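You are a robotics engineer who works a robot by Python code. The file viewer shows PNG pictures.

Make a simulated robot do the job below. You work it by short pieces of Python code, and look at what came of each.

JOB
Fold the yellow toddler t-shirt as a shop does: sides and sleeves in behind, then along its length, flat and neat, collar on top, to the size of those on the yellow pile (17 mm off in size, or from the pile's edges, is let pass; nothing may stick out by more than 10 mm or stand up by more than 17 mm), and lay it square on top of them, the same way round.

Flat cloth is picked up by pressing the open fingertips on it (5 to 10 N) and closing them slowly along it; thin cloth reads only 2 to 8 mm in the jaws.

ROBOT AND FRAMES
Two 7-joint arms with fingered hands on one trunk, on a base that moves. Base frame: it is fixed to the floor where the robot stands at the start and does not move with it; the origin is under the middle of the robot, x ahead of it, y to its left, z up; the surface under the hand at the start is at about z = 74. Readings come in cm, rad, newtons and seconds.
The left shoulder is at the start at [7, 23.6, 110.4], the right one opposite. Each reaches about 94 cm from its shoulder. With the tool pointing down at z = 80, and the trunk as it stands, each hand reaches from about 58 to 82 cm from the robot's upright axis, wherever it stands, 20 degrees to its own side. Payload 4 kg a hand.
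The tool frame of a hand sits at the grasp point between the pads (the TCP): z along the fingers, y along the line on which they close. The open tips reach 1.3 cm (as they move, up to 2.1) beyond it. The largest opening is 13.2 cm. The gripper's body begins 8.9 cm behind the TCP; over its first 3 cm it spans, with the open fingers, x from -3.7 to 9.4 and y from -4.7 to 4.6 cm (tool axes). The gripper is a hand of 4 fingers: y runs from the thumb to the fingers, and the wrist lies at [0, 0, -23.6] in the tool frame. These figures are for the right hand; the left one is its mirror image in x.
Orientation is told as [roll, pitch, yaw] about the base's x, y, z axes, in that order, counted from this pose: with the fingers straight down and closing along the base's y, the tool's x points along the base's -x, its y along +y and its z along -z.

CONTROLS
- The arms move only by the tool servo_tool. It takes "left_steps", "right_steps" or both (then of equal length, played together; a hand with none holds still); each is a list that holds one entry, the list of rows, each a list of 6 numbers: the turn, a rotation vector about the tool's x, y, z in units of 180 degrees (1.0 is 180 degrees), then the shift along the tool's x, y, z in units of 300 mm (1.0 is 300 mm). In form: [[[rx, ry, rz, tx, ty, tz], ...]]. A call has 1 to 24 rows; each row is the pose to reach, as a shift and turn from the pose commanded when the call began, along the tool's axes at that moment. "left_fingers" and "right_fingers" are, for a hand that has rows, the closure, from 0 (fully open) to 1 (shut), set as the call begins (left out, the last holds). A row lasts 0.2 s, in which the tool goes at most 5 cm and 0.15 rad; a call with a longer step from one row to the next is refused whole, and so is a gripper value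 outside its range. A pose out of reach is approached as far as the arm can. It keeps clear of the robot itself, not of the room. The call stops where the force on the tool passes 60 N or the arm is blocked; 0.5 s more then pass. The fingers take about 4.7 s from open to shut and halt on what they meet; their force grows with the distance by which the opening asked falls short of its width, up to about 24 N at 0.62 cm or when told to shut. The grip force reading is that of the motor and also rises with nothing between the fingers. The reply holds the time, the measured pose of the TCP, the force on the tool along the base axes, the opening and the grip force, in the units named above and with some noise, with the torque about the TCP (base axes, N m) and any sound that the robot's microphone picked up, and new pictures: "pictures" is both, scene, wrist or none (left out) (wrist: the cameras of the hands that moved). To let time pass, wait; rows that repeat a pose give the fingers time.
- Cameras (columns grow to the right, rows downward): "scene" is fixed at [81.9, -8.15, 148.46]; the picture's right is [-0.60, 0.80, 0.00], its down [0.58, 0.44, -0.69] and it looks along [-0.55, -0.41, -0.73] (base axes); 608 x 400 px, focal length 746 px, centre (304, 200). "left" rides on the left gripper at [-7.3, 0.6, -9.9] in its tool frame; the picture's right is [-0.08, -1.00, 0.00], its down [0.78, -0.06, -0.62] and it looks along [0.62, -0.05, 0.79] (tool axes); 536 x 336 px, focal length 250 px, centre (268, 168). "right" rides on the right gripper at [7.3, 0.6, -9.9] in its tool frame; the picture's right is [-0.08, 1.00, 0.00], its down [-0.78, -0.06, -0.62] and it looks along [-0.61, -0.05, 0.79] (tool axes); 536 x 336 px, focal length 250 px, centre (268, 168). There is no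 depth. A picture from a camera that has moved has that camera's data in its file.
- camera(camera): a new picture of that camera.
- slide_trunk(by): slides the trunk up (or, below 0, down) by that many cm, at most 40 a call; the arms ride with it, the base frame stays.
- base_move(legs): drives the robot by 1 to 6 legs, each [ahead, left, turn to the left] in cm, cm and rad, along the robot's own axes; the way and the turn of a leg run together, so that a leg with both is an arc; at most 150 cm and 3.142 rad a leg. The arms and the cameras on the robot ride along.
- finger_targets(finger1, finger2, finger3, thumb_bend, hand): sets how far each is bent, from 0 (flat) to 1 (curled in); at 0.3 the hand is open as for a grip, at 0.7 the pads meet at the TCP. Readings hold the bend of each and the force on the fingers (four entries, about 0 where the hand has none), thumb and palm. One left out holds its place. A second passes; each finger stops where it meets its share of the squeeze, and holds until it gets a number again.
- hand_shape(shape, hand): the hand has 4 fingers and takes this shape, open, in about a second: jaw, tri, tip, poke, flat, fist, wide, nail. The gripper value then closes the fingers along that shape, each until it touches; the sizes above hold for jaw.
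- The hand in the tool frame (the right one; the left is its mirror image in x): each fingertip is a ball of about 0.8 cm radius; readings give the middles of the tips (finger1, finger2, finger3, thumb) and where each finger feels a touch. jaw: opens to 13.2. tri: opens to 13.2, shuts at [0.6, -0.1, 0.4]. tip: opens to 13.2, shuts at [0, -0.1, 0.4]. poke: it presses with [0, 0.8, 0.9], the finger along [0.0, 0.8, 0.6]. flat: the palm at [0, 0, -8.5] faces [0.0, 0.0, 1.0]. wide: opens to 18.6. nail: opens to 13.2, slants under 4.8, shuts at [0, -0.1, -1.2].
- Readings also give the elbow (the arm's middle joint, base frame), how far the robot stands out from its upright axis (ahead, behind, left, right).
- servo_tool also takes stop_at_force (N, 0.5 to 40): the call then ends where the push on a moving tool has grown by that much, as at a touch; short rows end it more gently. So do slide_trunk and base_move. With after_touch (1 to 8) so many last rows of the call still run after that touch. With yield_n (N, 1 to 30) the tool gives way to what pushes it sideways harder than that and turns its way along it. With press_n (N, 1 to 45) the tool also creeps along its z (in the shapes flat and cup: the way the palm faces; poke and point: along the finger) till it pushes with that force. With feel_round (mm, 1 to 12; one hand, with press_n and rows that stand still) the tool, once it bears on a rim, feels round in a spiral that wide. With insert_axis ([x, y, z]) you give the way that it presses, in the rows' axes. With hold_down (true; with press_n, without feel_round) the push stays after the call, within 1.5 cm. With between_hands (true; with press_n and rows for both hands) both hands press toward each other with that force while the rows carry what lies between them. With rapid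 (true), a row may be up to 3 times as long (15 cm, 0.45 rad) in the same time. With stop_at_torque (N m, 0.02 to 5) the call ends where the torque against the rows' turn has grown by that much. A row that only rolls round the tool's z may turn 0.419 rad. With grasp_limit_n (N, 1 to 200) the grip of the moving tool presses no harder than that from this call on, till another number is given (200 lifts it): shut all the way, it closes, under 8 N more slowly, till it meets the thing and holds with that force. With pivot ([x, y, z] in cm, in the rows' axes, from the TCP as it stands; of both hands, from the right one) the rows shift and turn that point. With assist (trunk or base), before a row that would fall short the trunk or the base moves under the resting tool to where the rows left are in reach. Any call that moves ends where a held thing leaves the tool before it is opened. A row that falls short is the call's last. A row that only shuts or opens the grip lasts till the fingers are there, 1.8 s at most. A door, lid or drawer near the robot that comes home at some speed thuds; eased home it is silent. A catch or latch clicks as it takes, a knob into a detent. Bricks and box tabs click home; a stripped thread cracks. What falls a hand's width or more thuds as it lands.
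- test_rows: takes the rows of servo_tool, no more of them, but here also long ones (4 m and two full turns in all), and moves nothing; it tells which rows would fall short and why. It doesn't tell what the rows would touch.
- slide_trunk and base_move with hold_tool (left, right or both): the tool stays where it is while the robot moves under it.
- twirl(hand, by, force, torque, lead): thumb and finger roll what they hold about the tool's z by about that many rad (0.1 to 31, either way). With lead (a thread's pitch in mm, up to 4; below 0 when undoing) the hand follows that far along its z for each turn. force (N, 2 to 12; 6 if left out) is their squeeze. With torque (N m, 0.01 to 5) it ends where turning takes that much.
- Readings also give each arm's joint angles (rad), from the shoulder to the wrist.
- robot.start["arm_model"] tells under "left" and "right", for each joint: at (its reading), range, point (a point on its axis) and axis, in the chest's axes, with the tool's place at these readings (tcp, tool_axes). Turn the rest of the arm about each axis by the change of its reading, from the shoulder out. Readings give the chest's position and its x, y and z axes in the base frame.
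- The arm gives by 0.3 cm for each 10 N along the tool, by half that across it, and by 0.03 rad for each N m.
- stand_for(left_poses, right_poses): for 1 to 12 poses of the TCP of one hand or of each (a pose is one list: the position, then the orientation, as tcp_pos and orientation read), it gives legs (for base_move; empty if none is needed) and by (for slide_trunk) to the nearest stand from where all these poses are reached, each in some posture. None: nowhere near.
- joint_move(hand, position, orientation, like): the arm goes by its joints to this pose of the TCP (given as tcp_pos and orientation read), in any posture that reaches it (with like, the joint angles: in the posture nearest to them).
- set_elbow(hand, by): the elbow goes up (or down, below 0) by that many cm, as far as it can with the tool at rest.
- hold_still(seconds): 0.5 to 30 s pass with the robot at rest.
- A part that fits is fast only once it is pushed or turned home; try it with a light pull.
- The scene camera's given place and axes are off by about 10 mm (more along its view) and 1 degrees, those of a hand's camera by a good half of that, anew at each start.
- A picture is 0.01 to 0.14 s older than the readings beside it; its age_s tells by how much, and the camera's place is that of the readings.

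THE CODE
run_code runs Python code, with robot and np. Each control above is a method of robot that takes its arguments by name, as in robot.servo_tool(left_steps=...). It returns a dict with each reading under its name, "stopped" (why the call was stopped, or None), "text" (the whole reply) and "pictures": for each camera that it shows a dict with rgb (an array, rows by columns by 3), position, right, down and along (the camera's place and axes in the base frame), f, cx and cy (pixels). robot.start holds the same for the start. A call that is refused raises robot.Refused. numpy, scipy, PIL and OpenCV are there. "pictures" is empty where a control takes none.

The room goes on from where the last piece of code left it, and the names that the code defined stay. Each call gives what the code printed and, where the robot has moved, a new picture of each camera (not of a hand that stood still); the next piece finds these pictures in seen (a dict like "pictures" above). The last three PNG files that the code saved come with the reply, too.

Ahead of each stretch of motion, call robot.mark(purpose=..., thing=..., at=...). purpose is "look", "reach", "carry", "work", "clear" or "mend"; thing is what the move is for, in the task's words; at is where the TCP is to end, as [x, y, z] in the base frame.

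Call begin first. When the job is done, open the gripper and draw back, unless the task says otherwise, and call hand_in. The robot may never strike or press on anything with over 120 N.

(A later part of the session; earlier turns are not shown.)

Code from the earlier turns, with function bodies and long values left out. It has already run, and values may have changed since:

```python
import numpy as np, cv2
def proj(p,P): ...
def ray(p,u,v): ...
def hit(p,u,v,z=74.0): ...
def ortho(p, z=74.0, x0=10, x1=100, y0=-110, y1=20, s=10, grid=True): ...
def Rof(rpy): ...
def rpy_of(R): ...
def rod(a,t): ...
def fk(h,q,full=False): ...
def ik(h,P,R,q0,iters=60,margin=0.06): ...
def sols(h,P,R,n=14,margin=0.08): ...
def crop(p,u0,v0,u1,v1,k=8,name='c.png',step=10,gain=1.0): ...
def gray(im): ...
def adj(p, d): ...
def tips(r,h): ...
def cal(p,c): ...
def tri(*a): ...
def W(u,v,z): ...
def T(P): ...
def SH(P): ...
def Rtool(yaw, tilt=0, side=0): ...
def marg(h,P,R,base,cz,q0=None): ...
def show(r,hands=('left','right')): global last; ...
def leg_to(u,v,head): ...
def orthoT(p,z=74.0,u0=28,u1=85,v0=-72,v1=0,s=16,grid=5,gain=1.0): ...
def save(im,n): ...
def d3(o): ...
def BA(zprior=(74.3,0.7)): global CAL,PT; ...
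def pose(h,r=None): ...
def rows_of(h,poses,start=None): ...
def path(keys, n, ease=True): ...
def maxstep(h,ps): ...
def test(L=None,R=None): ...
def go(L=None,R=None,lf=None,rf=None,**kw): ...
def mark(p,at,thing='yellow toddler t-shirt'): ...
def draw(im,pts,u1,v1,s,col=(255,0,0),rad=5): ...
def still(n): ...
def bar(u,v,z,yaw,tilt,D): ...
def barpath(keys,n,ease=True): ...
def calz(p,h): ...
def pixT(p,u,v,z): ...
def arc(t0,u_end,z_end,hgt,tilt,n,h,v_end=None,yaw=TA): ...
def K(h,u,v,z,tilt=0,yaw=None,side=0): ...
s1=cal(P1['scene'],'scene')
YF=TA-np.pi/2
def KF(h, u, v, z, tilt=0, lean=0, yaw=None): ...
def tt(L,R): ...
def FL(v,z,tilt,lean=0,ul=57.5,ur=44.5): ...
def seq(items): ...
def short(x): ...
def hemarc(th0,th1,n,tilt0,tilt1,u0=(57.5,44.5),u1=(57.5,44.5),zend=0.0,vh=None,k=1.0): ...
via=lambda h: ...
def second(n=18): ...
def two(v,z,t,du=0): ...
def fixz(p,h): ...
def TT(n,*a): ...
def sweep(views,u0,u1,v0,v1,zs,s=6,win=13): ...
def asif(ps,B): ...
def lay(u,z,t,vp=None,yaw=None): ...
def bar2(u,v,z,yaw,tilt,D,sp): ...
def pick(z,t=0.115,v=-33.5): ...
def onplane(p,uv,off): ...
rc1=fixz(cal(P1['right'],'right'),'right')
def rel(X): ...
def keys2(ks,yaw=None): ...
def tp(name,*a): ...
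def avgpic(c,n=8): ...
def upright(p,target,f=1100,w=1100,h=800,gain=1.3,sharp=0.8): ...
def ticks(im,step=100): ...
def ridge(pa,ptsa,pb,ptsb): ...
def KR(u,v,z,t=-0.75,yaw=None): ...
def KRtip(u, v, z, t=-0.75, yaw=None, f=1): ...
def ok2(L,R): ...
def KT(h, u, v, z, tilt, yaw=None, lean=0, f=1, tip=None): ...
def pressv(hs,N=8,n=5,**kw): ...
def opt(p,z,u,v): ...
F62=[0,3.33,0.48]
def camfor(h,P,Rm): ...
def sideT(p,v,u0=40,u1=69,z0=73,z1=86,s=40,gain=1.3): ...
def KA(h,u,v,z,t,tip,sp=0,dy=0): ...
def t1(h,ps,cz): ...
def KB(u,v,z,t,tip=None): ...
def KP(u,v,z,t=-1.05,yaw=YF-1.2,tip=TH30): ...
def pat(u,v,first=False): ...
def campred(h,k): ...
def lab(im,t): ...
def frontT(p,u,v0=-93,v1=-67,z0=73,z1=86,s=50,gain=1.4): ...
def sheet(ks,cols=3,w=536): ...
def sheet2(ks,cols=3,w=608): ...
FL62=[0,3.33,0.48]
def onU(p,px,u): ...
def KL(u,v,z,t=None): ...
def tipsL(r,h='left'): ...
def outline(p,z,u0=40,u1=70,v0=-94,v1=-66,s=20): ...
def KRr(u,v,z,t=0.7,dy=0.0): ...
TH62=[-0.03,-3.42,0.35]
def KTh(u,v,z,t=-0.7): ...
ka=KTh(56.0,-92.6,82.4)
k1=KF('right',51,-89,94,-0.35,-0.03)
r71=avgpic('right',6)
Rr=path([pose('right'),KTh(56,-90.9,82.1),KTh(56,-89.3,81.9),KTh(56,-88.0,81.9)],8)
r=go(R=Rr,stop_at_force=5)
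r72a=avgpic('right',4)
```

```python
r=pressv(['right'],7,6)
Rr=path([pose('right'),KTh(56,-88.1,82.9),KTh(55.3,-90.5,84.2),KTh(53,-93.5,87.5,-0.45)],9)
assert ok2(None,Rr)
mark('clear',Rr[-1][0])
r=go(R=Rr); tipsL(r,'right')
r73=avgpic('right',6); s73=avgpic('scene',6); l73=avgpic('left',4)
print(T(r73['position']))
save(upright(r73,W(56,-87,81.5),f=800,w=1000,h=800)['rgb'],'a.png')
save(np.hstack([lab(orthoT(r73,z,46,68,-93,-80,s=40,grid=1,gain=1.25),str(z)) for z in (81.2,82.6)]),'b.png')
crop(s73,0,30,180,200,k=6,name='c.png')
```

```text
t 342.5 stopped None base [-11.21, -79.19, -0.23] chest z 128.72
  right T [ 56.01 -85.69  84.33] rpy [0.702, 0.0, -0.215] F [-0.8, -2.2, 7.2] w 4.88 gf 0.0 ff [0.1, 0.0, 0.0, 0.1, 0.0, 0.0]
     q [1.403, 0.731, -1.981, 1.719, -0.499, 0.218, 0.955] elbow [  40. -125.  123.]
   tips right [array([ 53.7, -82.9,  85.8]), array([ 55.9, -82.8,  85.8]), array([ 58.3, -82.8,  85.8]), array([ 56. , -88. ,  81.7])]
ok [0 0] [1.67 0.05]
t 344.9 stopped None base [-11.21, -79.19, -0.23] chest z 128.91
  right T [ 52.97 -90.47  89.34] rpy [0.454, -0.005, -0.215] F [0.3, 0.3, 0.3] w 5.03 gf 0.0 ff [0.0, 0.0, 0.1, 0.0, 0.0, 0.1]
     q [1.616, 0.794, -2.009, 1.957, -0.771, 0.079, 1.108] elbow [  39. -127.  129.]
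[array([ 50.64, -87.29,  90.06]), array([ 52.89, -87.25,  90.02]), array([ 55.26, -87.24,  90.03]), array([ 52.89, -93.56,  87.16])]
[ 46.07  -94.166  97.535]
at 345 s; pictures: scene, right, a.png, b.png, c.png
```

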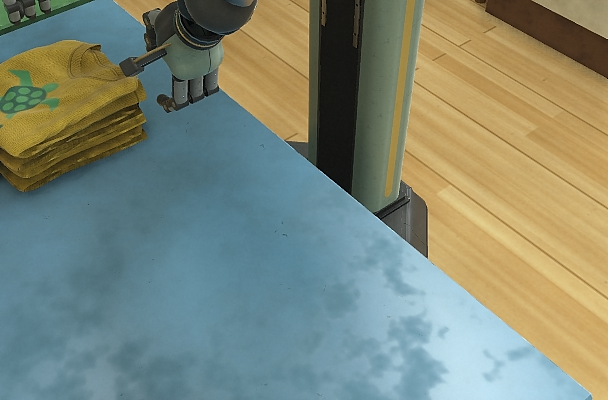

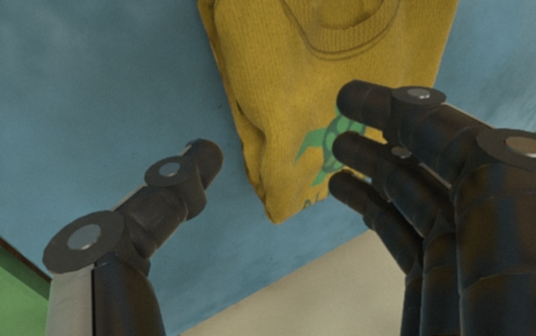

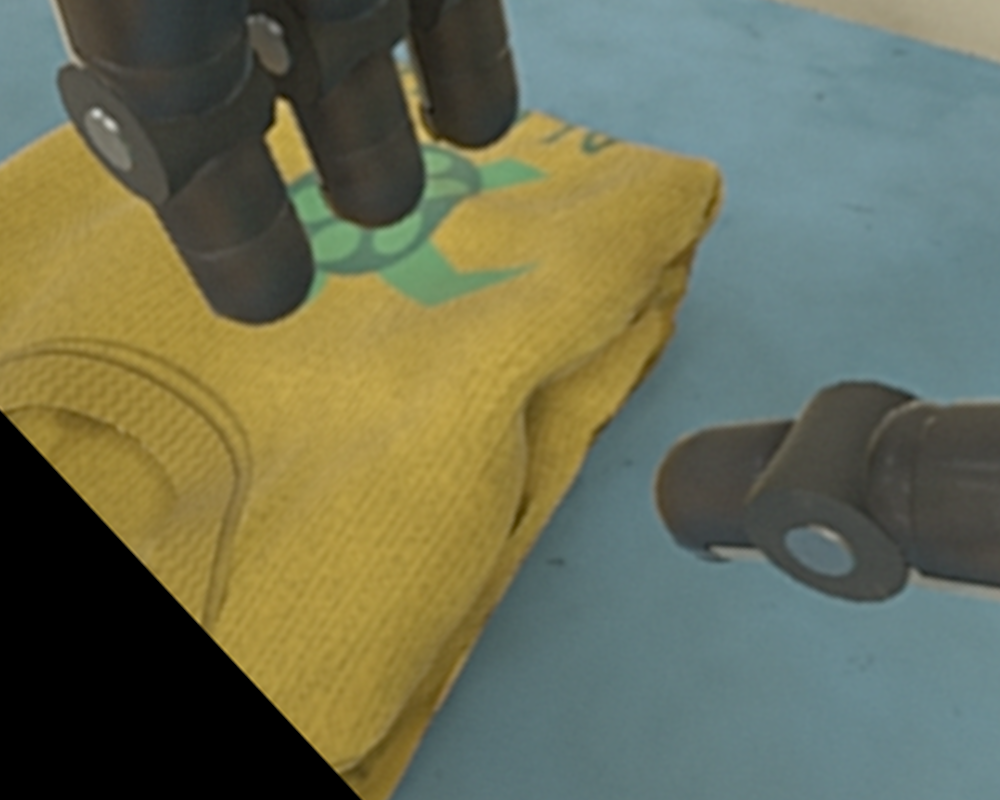

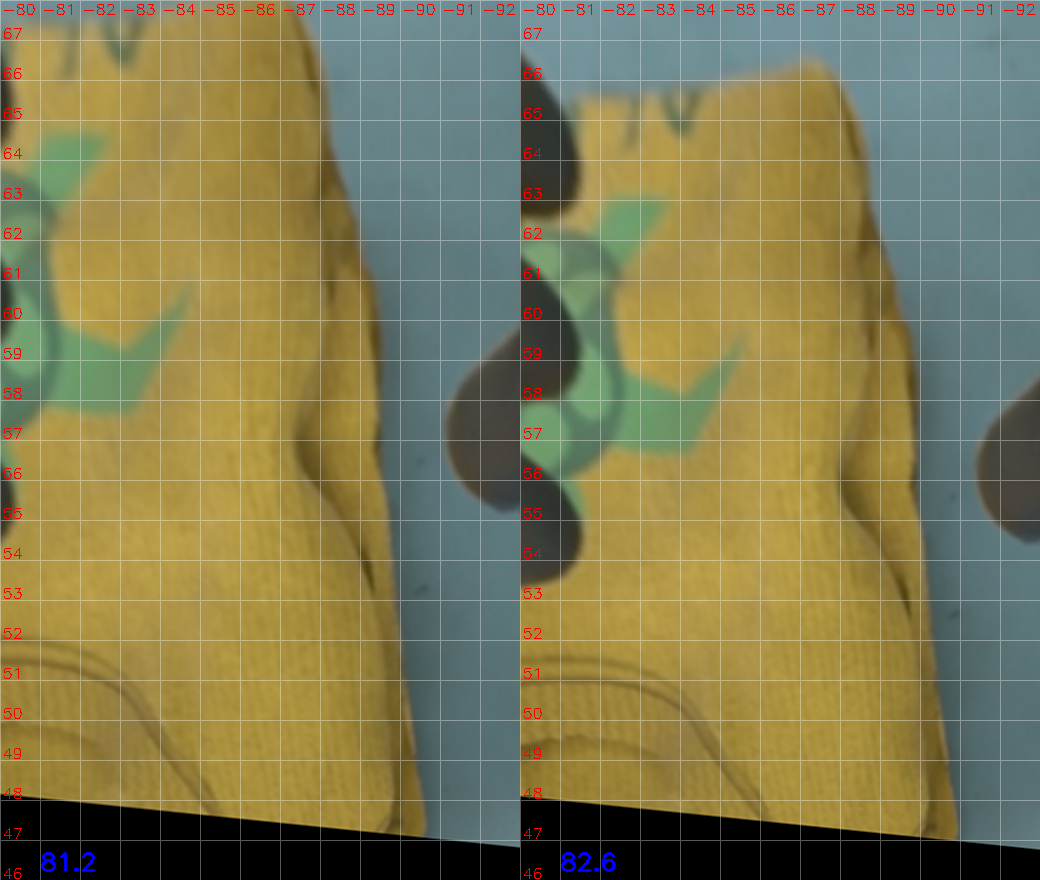

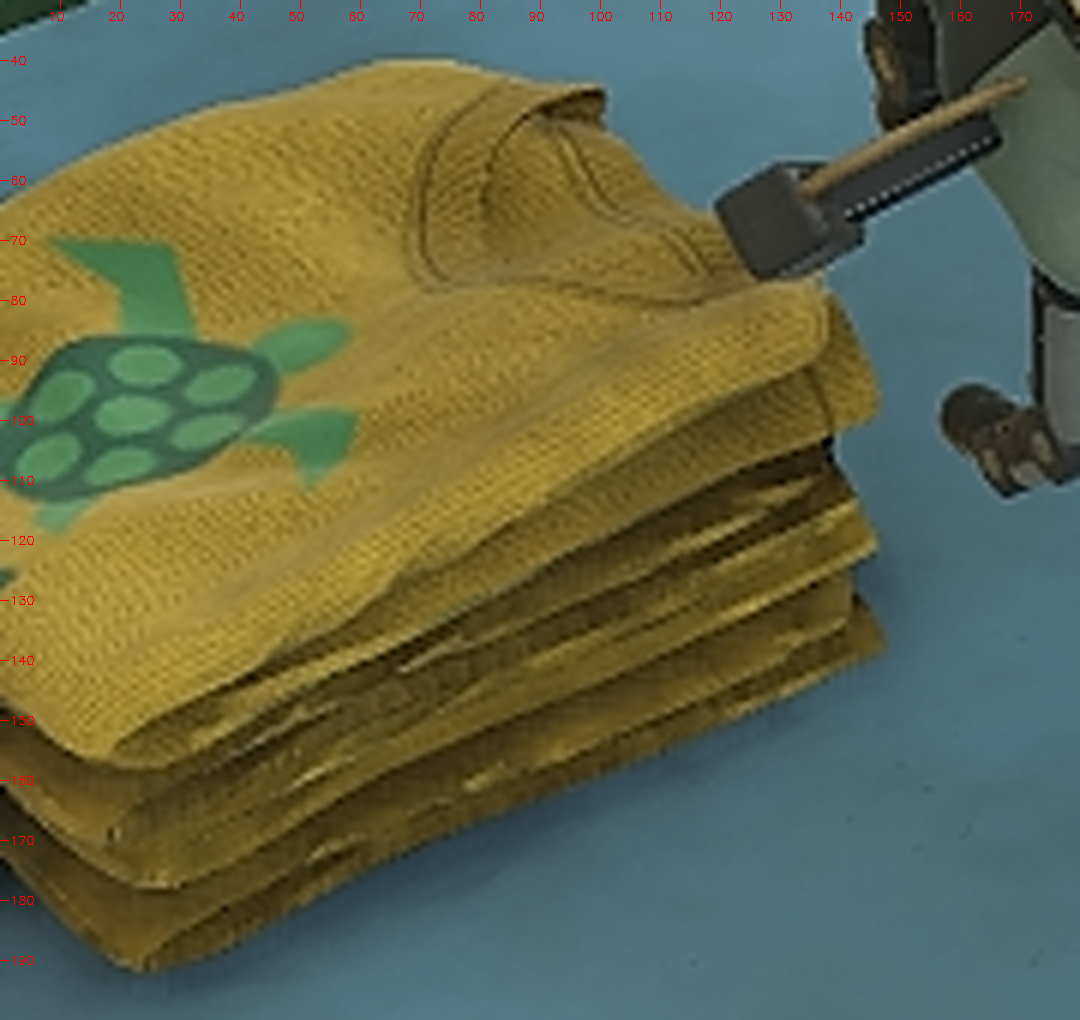

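```python
aL=KT('left',48.6,-73.1,86.2,0.33,tip=FL62); bL=KT('left',48.6,-73.1,82.6,0.33,tip=FL62)
aR=KT('right',56.0,-86.8,86.2,-0.25,tip=F62); bR=KT('right',56.0,-86.8,82.5,-0.25,tip=F62)
mL=KT('left',47.8,-71,87.6,0.42,tip=FL62)
Ll=path([pose('left'),mL,aL],7)+path([aL,bL],4); Rr=path([pose('right'),aR],7)+path([aR,bR],4)
assert ok2(Ll,Rr)
mark('work',bL[0],thing='both rims of the folded yellow t-shirt')
r=go(L=Ll,R=Rr); tipsL(r,'left'); tipsL(r,'right')
r=pressv(['left','right'],10,8)
l74=avgpic('left',4); r74=avgpic('right',4)
save(upright(l74,W(48,-73,82),f=600,w=900,h=700)['rgb'],'a.png')
save(upright(r74,W(56,-88,82),f=600,w=900,h=700)['rgb'],'b.png')
```

```text
ok [1.96 0.06] [1.06 0.03]
t 347.6 stopped None base [-11.21, -79.19, -0.23] chest z 128.68
  left T [ 48.64 -76.16  83.7 ] rpy [-0.335, 0.003, -0.21] F [0.1, -0.1, 0.9] w 4.99 gf 0.0 ff [0.0, 0.0, 0.1, 0.0, 0.0, 0.1]
     q [1.536, 0.553, -2.054, 1.977, -0.78, -0.15, -1.805] elbow [ 45. -41. 126.]
  right T [ 55.9  -90.25  82.4 ] rpy [0.251, 0.004, -0.214] F [0.7, 0.1, 1.3] w 5.03 gf 0.0 ff [0.1, 0.0, 0.0, 0.1, 0.0, 0.0]
     q [1.545, 0.555, -2.051, 1.728, -0.857, 0.009, 1.131] elbow [  44. -120.  126.]
[array([ 50.89, -73.22,  82.47]), array([ 48.68, -73.21,  82.51]), array([ 46.31, -73.22,  82.47]), array([ 48.68, -79.42,  84.91])]
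[array([ 53.57, -86.93,  82.48]), array([ 55.82, -86.89,  82.41]), array([ 58.19, -86.89,  82.39]), array([ 55.81, -93.66,  80.89])]
t 349.7 stopped None base [-11.21, -79.19, -0.23] chest z 128.69
  left T [ 48.69 -76.33  83.22] rpy [-0.326, 0.002, -0.208] F [-0.4, 3.2, 9.0] w 4.95 gf 0.1 ff [0.1, 0.0, 0.1, 0.0, 0.0, 0.1]
     q [1.525, 0.538, -2.056, 1.96, -0.782, -0.157, -1.805] elbow [ 45. -41. 126.]
  right T [ 55.99 -90.05  82.02] rpy [0.26, 0.0, -0.215] F [-1.6, -2.8, 8.8] w 5.07 gf 0.0 ff [0.0, 0.0, 0.1, 0.1, 0.0, 0.0]
     q [1.532, 0.552, -2.051, 1.714, -0.845, 0.009, 1.119] elbow [  44. -120.  126.]
   tips left [array([ 50.9, -73.4,  82. ]), array([ 48.7, -73.4,  82.1]), array([ 46.4, -73.4,  82. ]), array([ 48.7, -79.6,  84.4])]
   tips right [array([ 53.7, -86.6,  82.1]), array([ 55.9, -86.7,  82.1]), array([ 58.3, -86.7,  82.1]), array([ 55.9, -93.4,  80.5])]
at 350 s; pictures: scene, right, left, a.png, b.png
```

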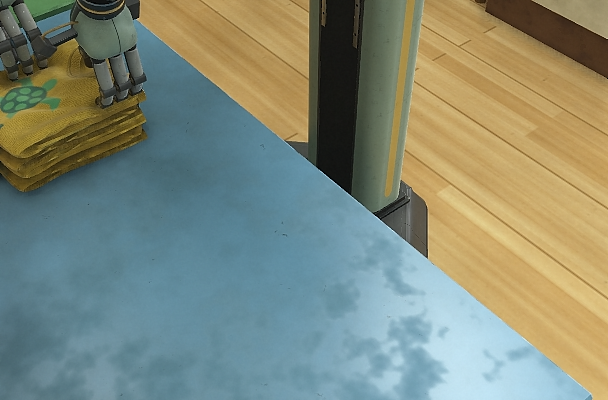

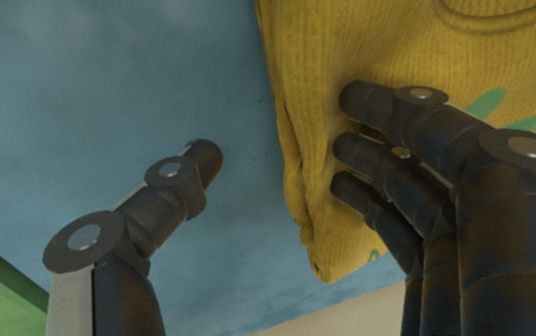

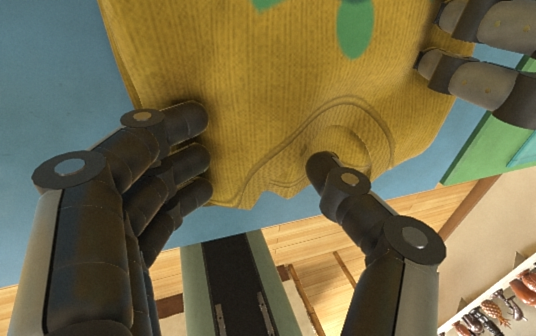

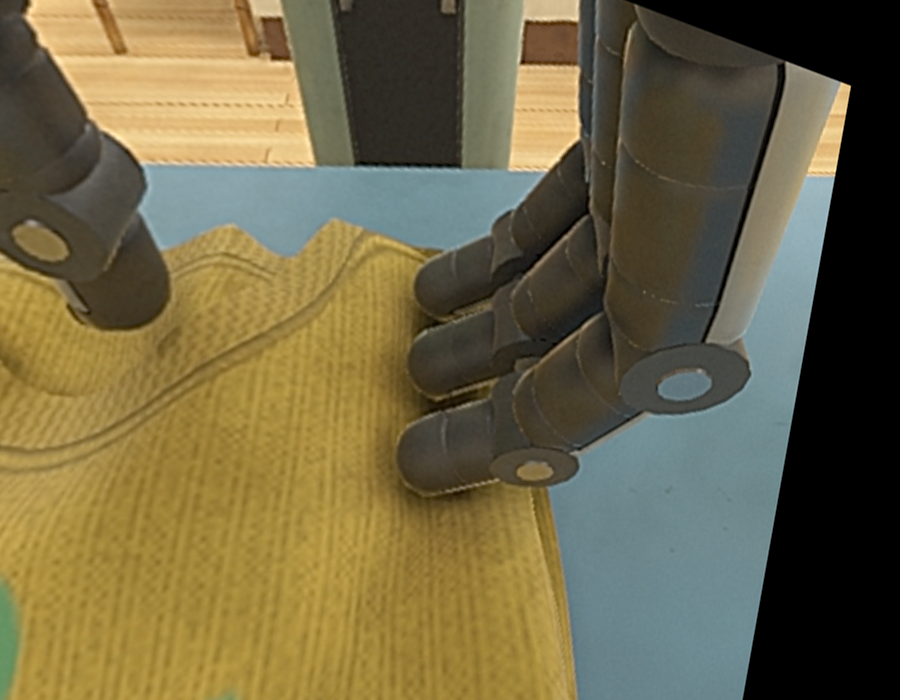

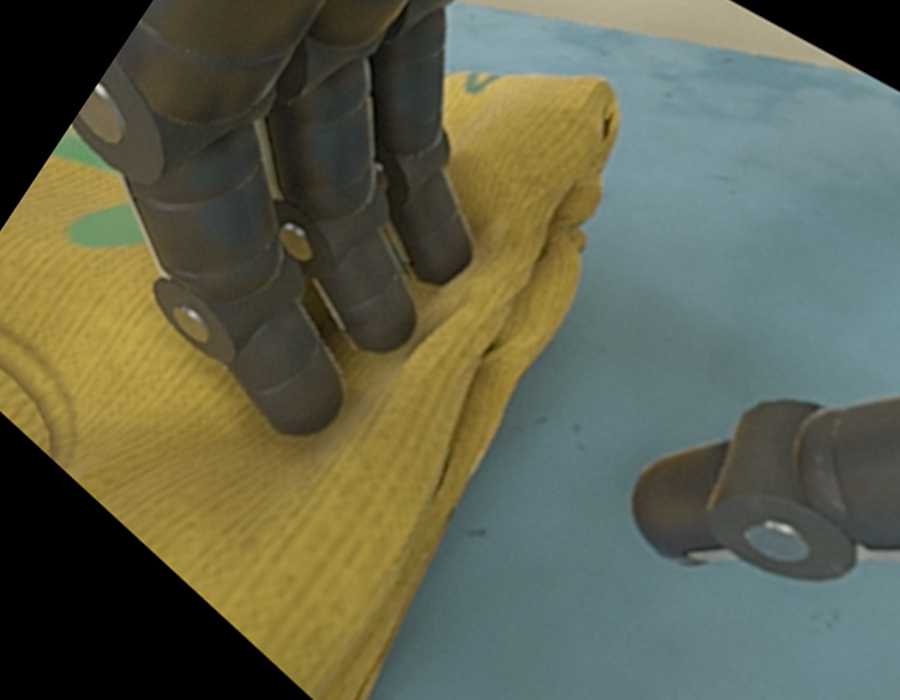

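```python
uL=(pose('left')[0]+np.array([0,0,3.3]),pose('left')[1]); uR=(pose('right')[0]+np.array([0,0,3.3]),pose('right')[1])
kS=KF('left',62,-57,84,1.0,-0.1); kO=KF('right',45,-81,99.5,0,-0.08)
mL=KF('left',53,-66,89.5,0.6,-0.03); mR=KF('right',52,-88,93,-0.15,-0.03)
mark('clear',kO[0])
r=go(L=path([pose('left'),uL],3,ease=False),R=path([pose('right'),uR],3,ease=False))
Ll=path([pose('left'),mL,kS],14); Rr=path([pose('right'),mR,kO],14)
assert ok2(Ll,Rr)
for P,Rm in Ll[::2]: print([T(P+Rm@np.array(t)).round(1) for t in ([0,3.3,0.5],[0,7,0.5],[0,-3.4,0.4],[0,-7,0.4])])
```

```text
t 351.0 stopped None base [-11.21, -79.19, -0.23] chest z 128.67
  left T [ 48.66 -76.38  86.23] rpy [-0.337, 0.004, -0.209] F [0.3, 0.0, 0.2] w 4.99 gf 0.2 ff [0.0, 0.1, 0.0, 0.1, 0.0, 0.0]
     q [1.58, 0.565, -2.023, 2.021, -0.824, -0.129, -1.759] elbow [ 45. -41. 128.]
  right T [ 55.99 -89.92  84.97] rpy [0.25, 0.003, -0.215] F [0.3, 0.1, 0.1] w 5.07 gf 0.0 ff [0.0, 0.0, 0.1, 0.0, 0.0, 0.0]
     q [1.583, 0.567, -2.018, 1.768, -0.906, 0.024, 1.162] elbow [  43. -120.  128.]
ok [2.03 0.06] [1.73 0.02]
[array([ 49. , -72.2,  85.2]), array([ 48.9, -68.7,  83.9]), array([ 49. , -78.4,  87.7]), array([ 49. , -81.8,  89. ])]
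[array([ 50. , -69.2,  86.3]), array([ 49.9, -65.9,  84.7]), array([ 50. , -75.2,  89.2]), array([ 50.1, -78.5,  90.8])]
[array([ 51.5, -65.9,  86.9]), array([ 51.4, -62.7,  85. ]), array([ 51.6, -71.6,  90.3]), array([ 51.6, -74.8,  92.1])]
[array([ 53.5, -62.8,  86.8]), array([ 53.4, -59.8,  84.6]), array([ 53.6, -68.2,  90.8]), array([ 53.7, -71.1,  92.9])]
[array([ 55.9, -60.1,  85.6]), array([ 55.7, -57.4,  83.1]), array([ 56.1, -64.9,  90.3]), array([ 56.3, -67.5,  92.8])]
[array([ 58.4, -57.8,  83.7]), array([ 58.2, -55.4,  80.9]), array([ 58.8, -62.1,  88.9]), array([ 59. , -64.4,  91.6])]
[array([ 60.7, -56.2,  81.6]), array([ 60.4, -54.1,  78.6]), array([ 61.2, -60. ,  87.1]), array([ 61.5, -62. ,  90.1])]
at 351 s; pictures: scene, right, left
```

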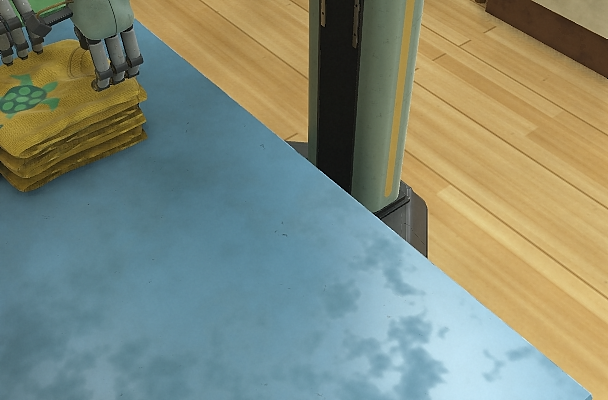

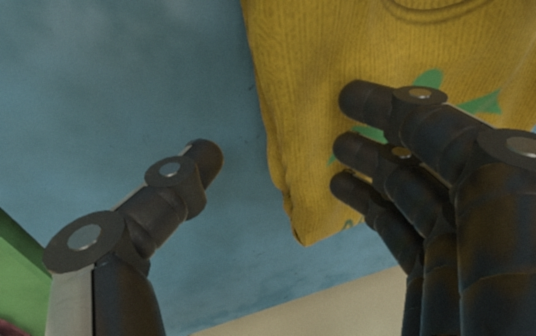

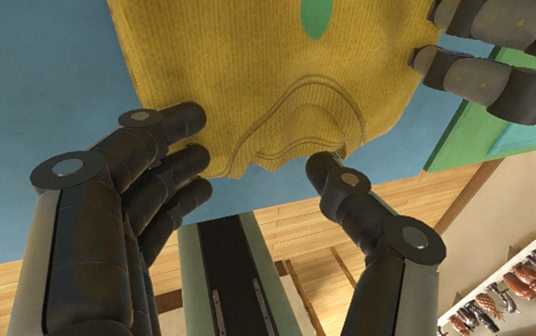

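```python
r=go(L=Ll,R=Rr,lf=0.15,rf=0.0)
l75=avgpic('left',8); r75=avgpic('right',10); s75=avgpic('scene',8)
def outline(p,z,u0=40,u1=70,v0=-94,v1=-66,s=20):
    im=orthoT(p,z,u0,u1,v0,v1,s,grid=0).astype('f4'); d=im[...,0]-im[...,2]; res=[]
    for u in np.arange(46,65.6,1.0):
        row=d[int((u1-u)*s)-2:int((u1-u)*s)+3].mean(0); out=[]
        for sg,c in ((-1,int((v1+73.2)*s)),(1,int((v1+87.3)*s))):
            i=c
            while 0<i<len(row)-1 and row[i]>10: i+=sg
            hi=np.median(row[min(i-sg*16,i-sg*8):max(i-sg*16,i-sg*8)]); lo=row[np.clip(i+sg*8,0,len(row)-1)]; th=(hi+lo)/2
            j=i-sg*12
            while 0<j<len(row)-1 and row[j]>th: j+=sg
            fr=(row[j-sg]-th)/(row[j-sg]-row[j]+1e-6); x=j-sg+sg*fr+0.5
            out.append(v1-x/s)
        res.append((u,out[0],out[1]))
    return np.array(res)
A=outline(rc1,79.7); C=outline(r75,82.6)
for a,c in zip(A,C): print(a[0],'pile',a[1:].round(2),round(a[1]-a[2],2),' now',c[1:].round(2),round(c[1]-c[2],2))
save(np.hstack([lab(orthoT(r75,82.5,40,68,-94,-66,s=26,grid=2,gain=1.25),'now z82.5'),lab(orthoT(rc1,79.7,40,68,-94,-66,s=26,grid=2,gain=1.25),'pile z79.7')]),'a.png')
save(np.vstack([sideT(l75,-72.3,z0=73,z1=86,s=40),sideT(l75,-87.8,z0=78,z1=86,s=40)]),'b.png')
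crop(s75,0,30,180,200,k=6,name='c.png')
print(T(l75['position']),T(r75['position']))
```

```text
t 354.3 stopped None base [-11.21, -79.19, -0.23] chest z 128.68
  left T [ 62.03 -56.98  83.72] rpy [-0.997, 0.096, -0.224] F [0.0, 0.3, 0.1] w 11.19 gf 0.1 ff [0.0, 0.1, 0.0, 0.1, 0.0, 0.0]
     q [1.3, 0.859, -2.019, 1.164, -0.394, 0.993, -2.421] elbow [ 37. -32. 121.]
  right T [ 44.96 -80.91  99.79] rpy [-0.007, 0.08, -0.215] F [0.1, 0.1, 0.0] w 13.18 gf 0.0 ff [0.0, 0.1, 0.0, 0.1, 0.0, 0.1]
     q [1.911, 0.213, -1.854, 2.025, -1.229, 0.286, 1.787] elbow [  46. -108.  139.]
46.0 pile [-71.4  -89.49] 18.09  now [-72.17 -88.15] 15.99
47.0 pile [-71.28 -89.46] 18.18  now [-71.95 -89.46] 17.52
48.0 pile [-71.24 -89.39] 18.15  now [-71.8  -89.82] 18.02
49.0 pile [-71.2  -89.28] 18.08  now [-71.59 -89.91] 18.32
50.0 pile [-71.13 -89.17] 18.04  now [-71.45 -89.91] 18.46
51.0 pile [-71.06 -89.12] 18.06  now [-71.33 -89.96] 18.63
52.0 pile [-71.   -89.01] 18.01  now [-71.28 -90.07] 18.79
53.0 pile [-70.99 -88.93] 17.94  now [-71.18 -90.1 ] 18.92
54.0 pile [-70.99 -88.82] 17.83  now [-71.04 -89.98] 18.95
55.0 pile [-70.97 -88.78] 17.82  now [-70.91 -89.79] 18.88
56.0 pile [-70.92 -88.71] 17.79  now [-70.79 -89.62] 18.84
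57.0 pile [-70.88 -88.55] 17.67  now [-70.7  -89.46] 18.76
58.0 pile [-70.9  -88.43] 17.53  now [-70.56 -89.42] 18.86
59.0 pile [-70.95 -88.31] 17.36  now [-70.57 -89.33] 18.77
60.0 pile [-70.95 -88.2 ] 17.24  now [-70.55 -89.28] 18.72
61.0 pile [-70.86 -88.13] 17.27  now [-70.5  -89.05] 18.56
62.0 pile [-70.81 -88.04] 17.23  now [-70.48 -88.89] 18.42
63.0 pile [-70.72 -87.98] 17.27  now [-70.4  -88.79] 18.39
64.0 pile [-70.63 -87.88] 17.25  now [-70.43 -88.77] 18.34
65.0 pile [-70.84 -87.86] 17.02  now [-70.63 -88.76] 18.13
[ 70.207 -48.326  88.605] [ 38.881 -80.438 109.342]
at 354 s; pictures: scene, right, left, a.png, b.png, c.png
```

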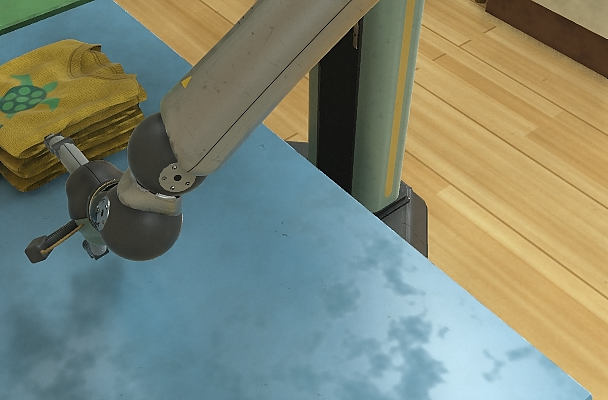

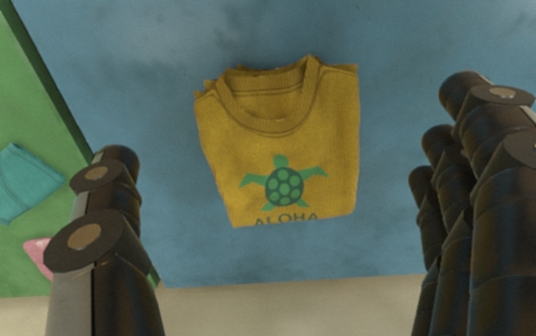

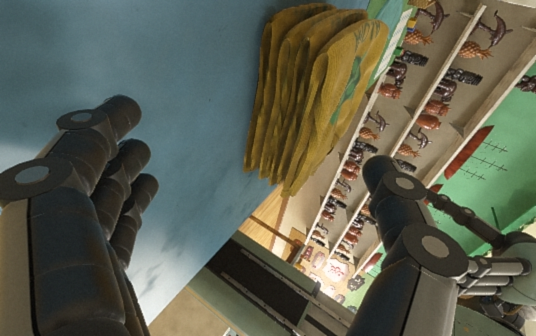

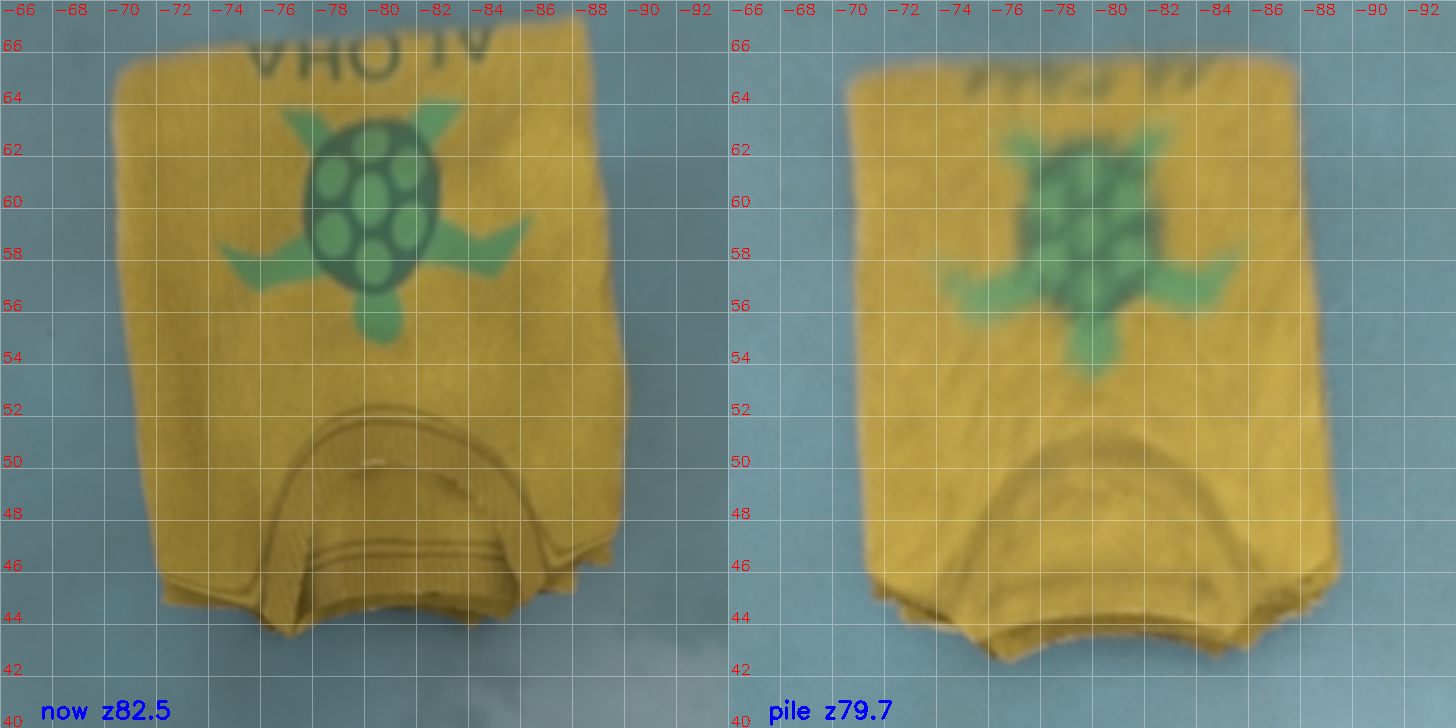

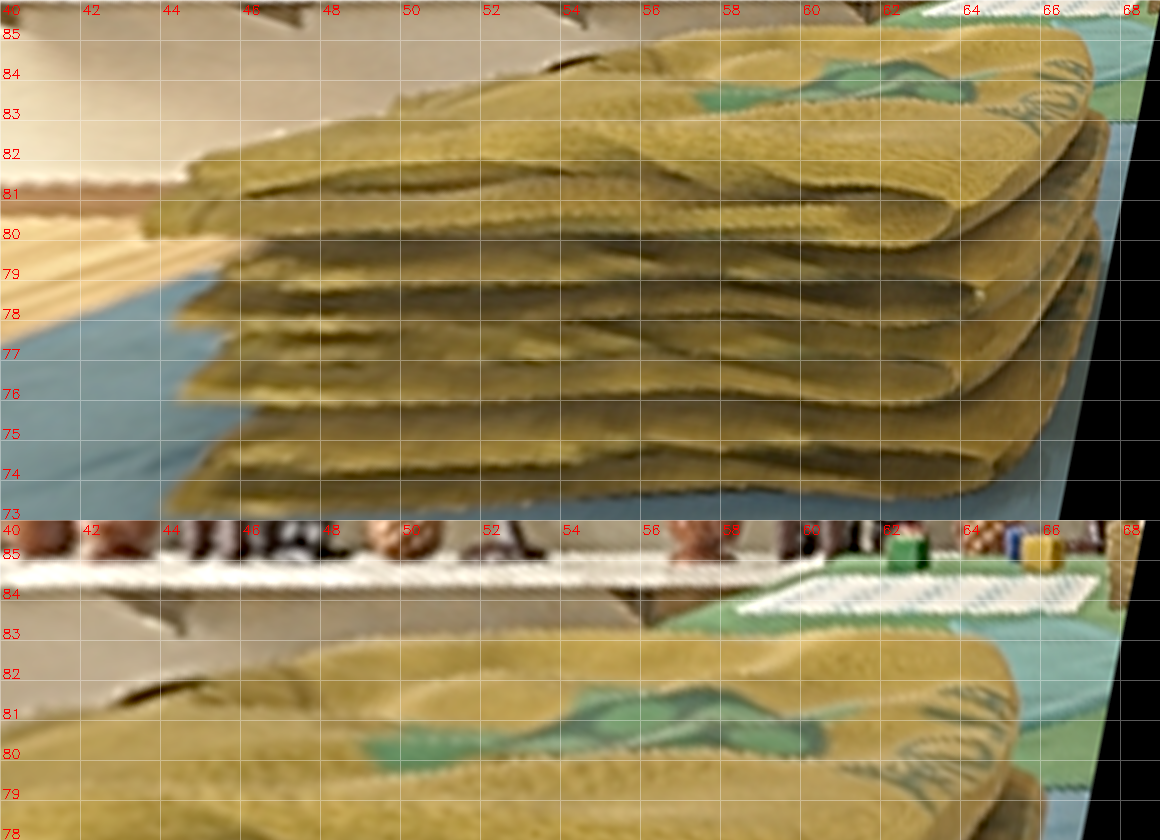

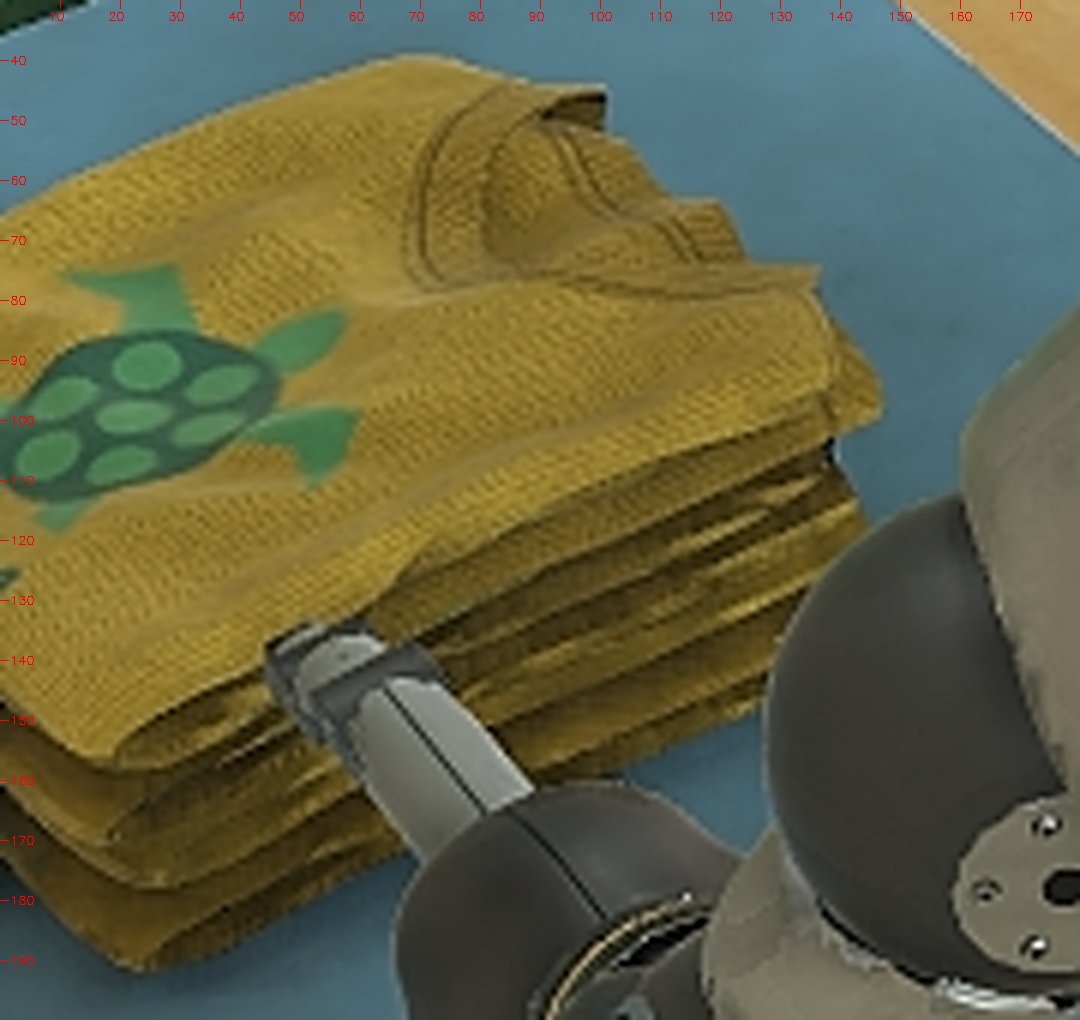

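```python
def cr(p): return cv2.resize(np.ascontiguousarray(p['rgb'][30:200,0:170]),None,fx=4,fy=4,interpolation=cv2.INTER_CUBIC)
kL=K('left',48,-52,99,0.1,YF+0.5); kR=KF('right',42,-97,103,-0.1,0.0)
Ll=path([pose('left'),KF('left',56,-53,92,0.6,-0.05),kL],14); Rr=path([pose('right'),kR],14)
print(ok2(Ll,Rr))
print(min(T(P+Rm@np.array(t))[2] for P,Rm in Ll for t in ([0,7.4,0.5],[0,-7.6,0.4])))
```

```text
ok [2.15 0.09] [1.43 0.01]
True
78.76267042466304
at 354 s; pictures: scene
```

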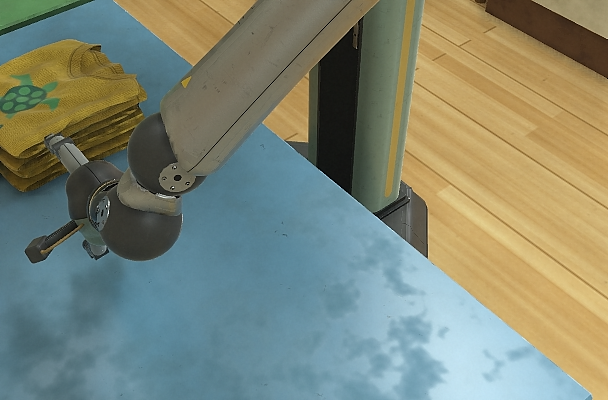

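```python
mark('clear',kL[0])
r=go(L=Ll,R=Rr,lf=0.0,rf=0.0)
s76=avgpic('scene',8); r76=avgpic('right',6); l76=avgpic('left',6)
save(np.hstack([cr(s1),cr(s76)]),'a.png')
save(np.hstack([lab(orthoT(r76,z,41,68,-94,-68,s=26,grid=2,gain=1.25),str(z)) for z in (81.0,82.4)]),'b.png')
print(T(r76['position']))
```

```text
t 357.6 stopped None base [-11.21, -79.19, -0.23] chest z 128.68
  left T [ 47.99 -52.12  98.68] rpy [-0.103, -0.002, 0.291] F [0.6, 0.2, 0.2] w 13.18 gf 0.0 ff [0.0, 0.0, 0.1, 0.0, 0.1, 0.1]
     q [2.04, 1.122, -2.087, 2.274, -1.271, 0.082, -1.503] elbow [ 30. -26. 135.]
  right T [ 42.03 -97.05 103.2 ] rpy [0.103, 0.003, -0.215] F [0.1, -0.2, -0.1] w 13.18 gf 0.0 ff [0.1, 0.0, 0.0, 0.0, 0.1, 0.0]
     q [2.053, 0.841, -1.894, 2.45, -1.25, 0.232, 1.593] elbow [  35. -128.  140.]
[ 35.177 -97.547 112.247]
at 358 s; pictures: scene, right, left, a.png, b.png
```

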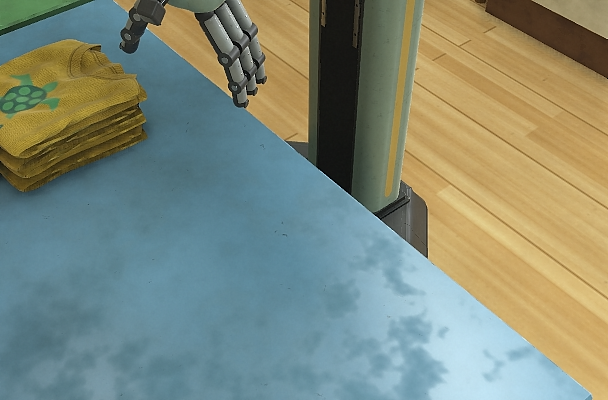

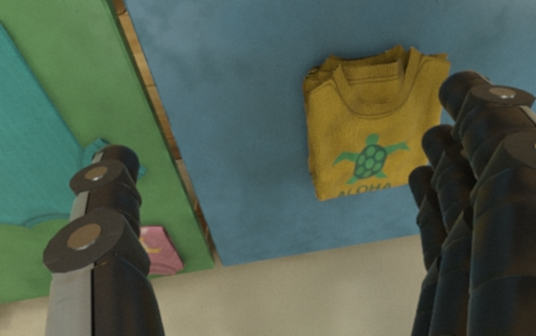

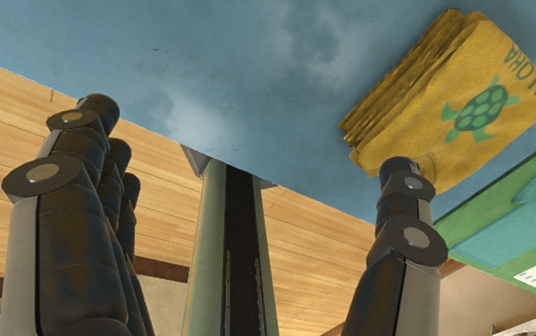

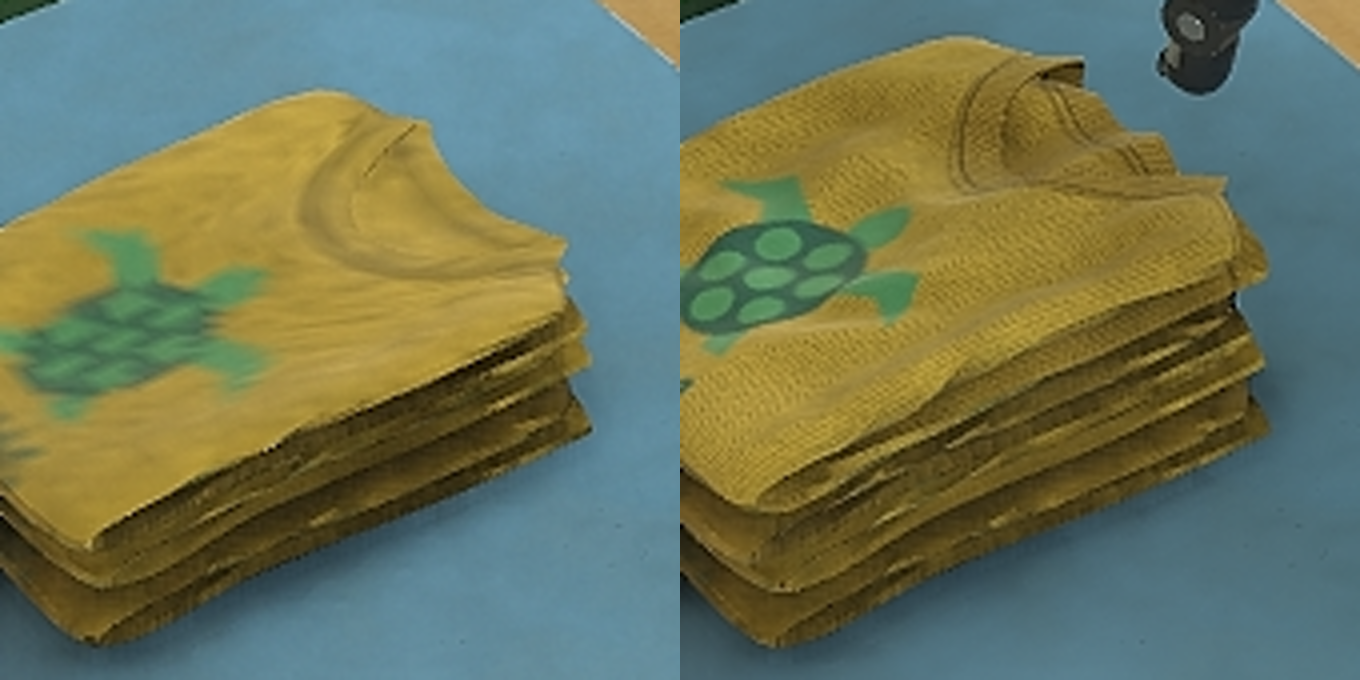

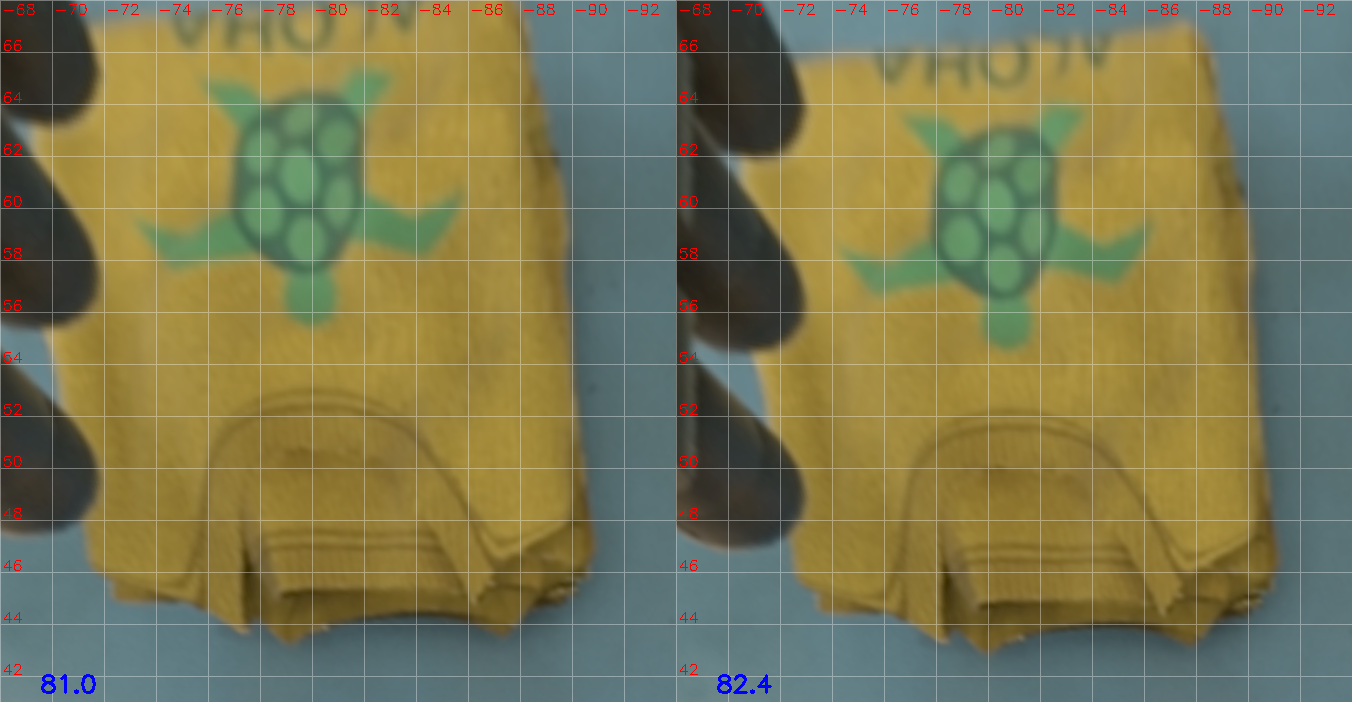

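Request:
hand_in()

```text
Handed in.
```

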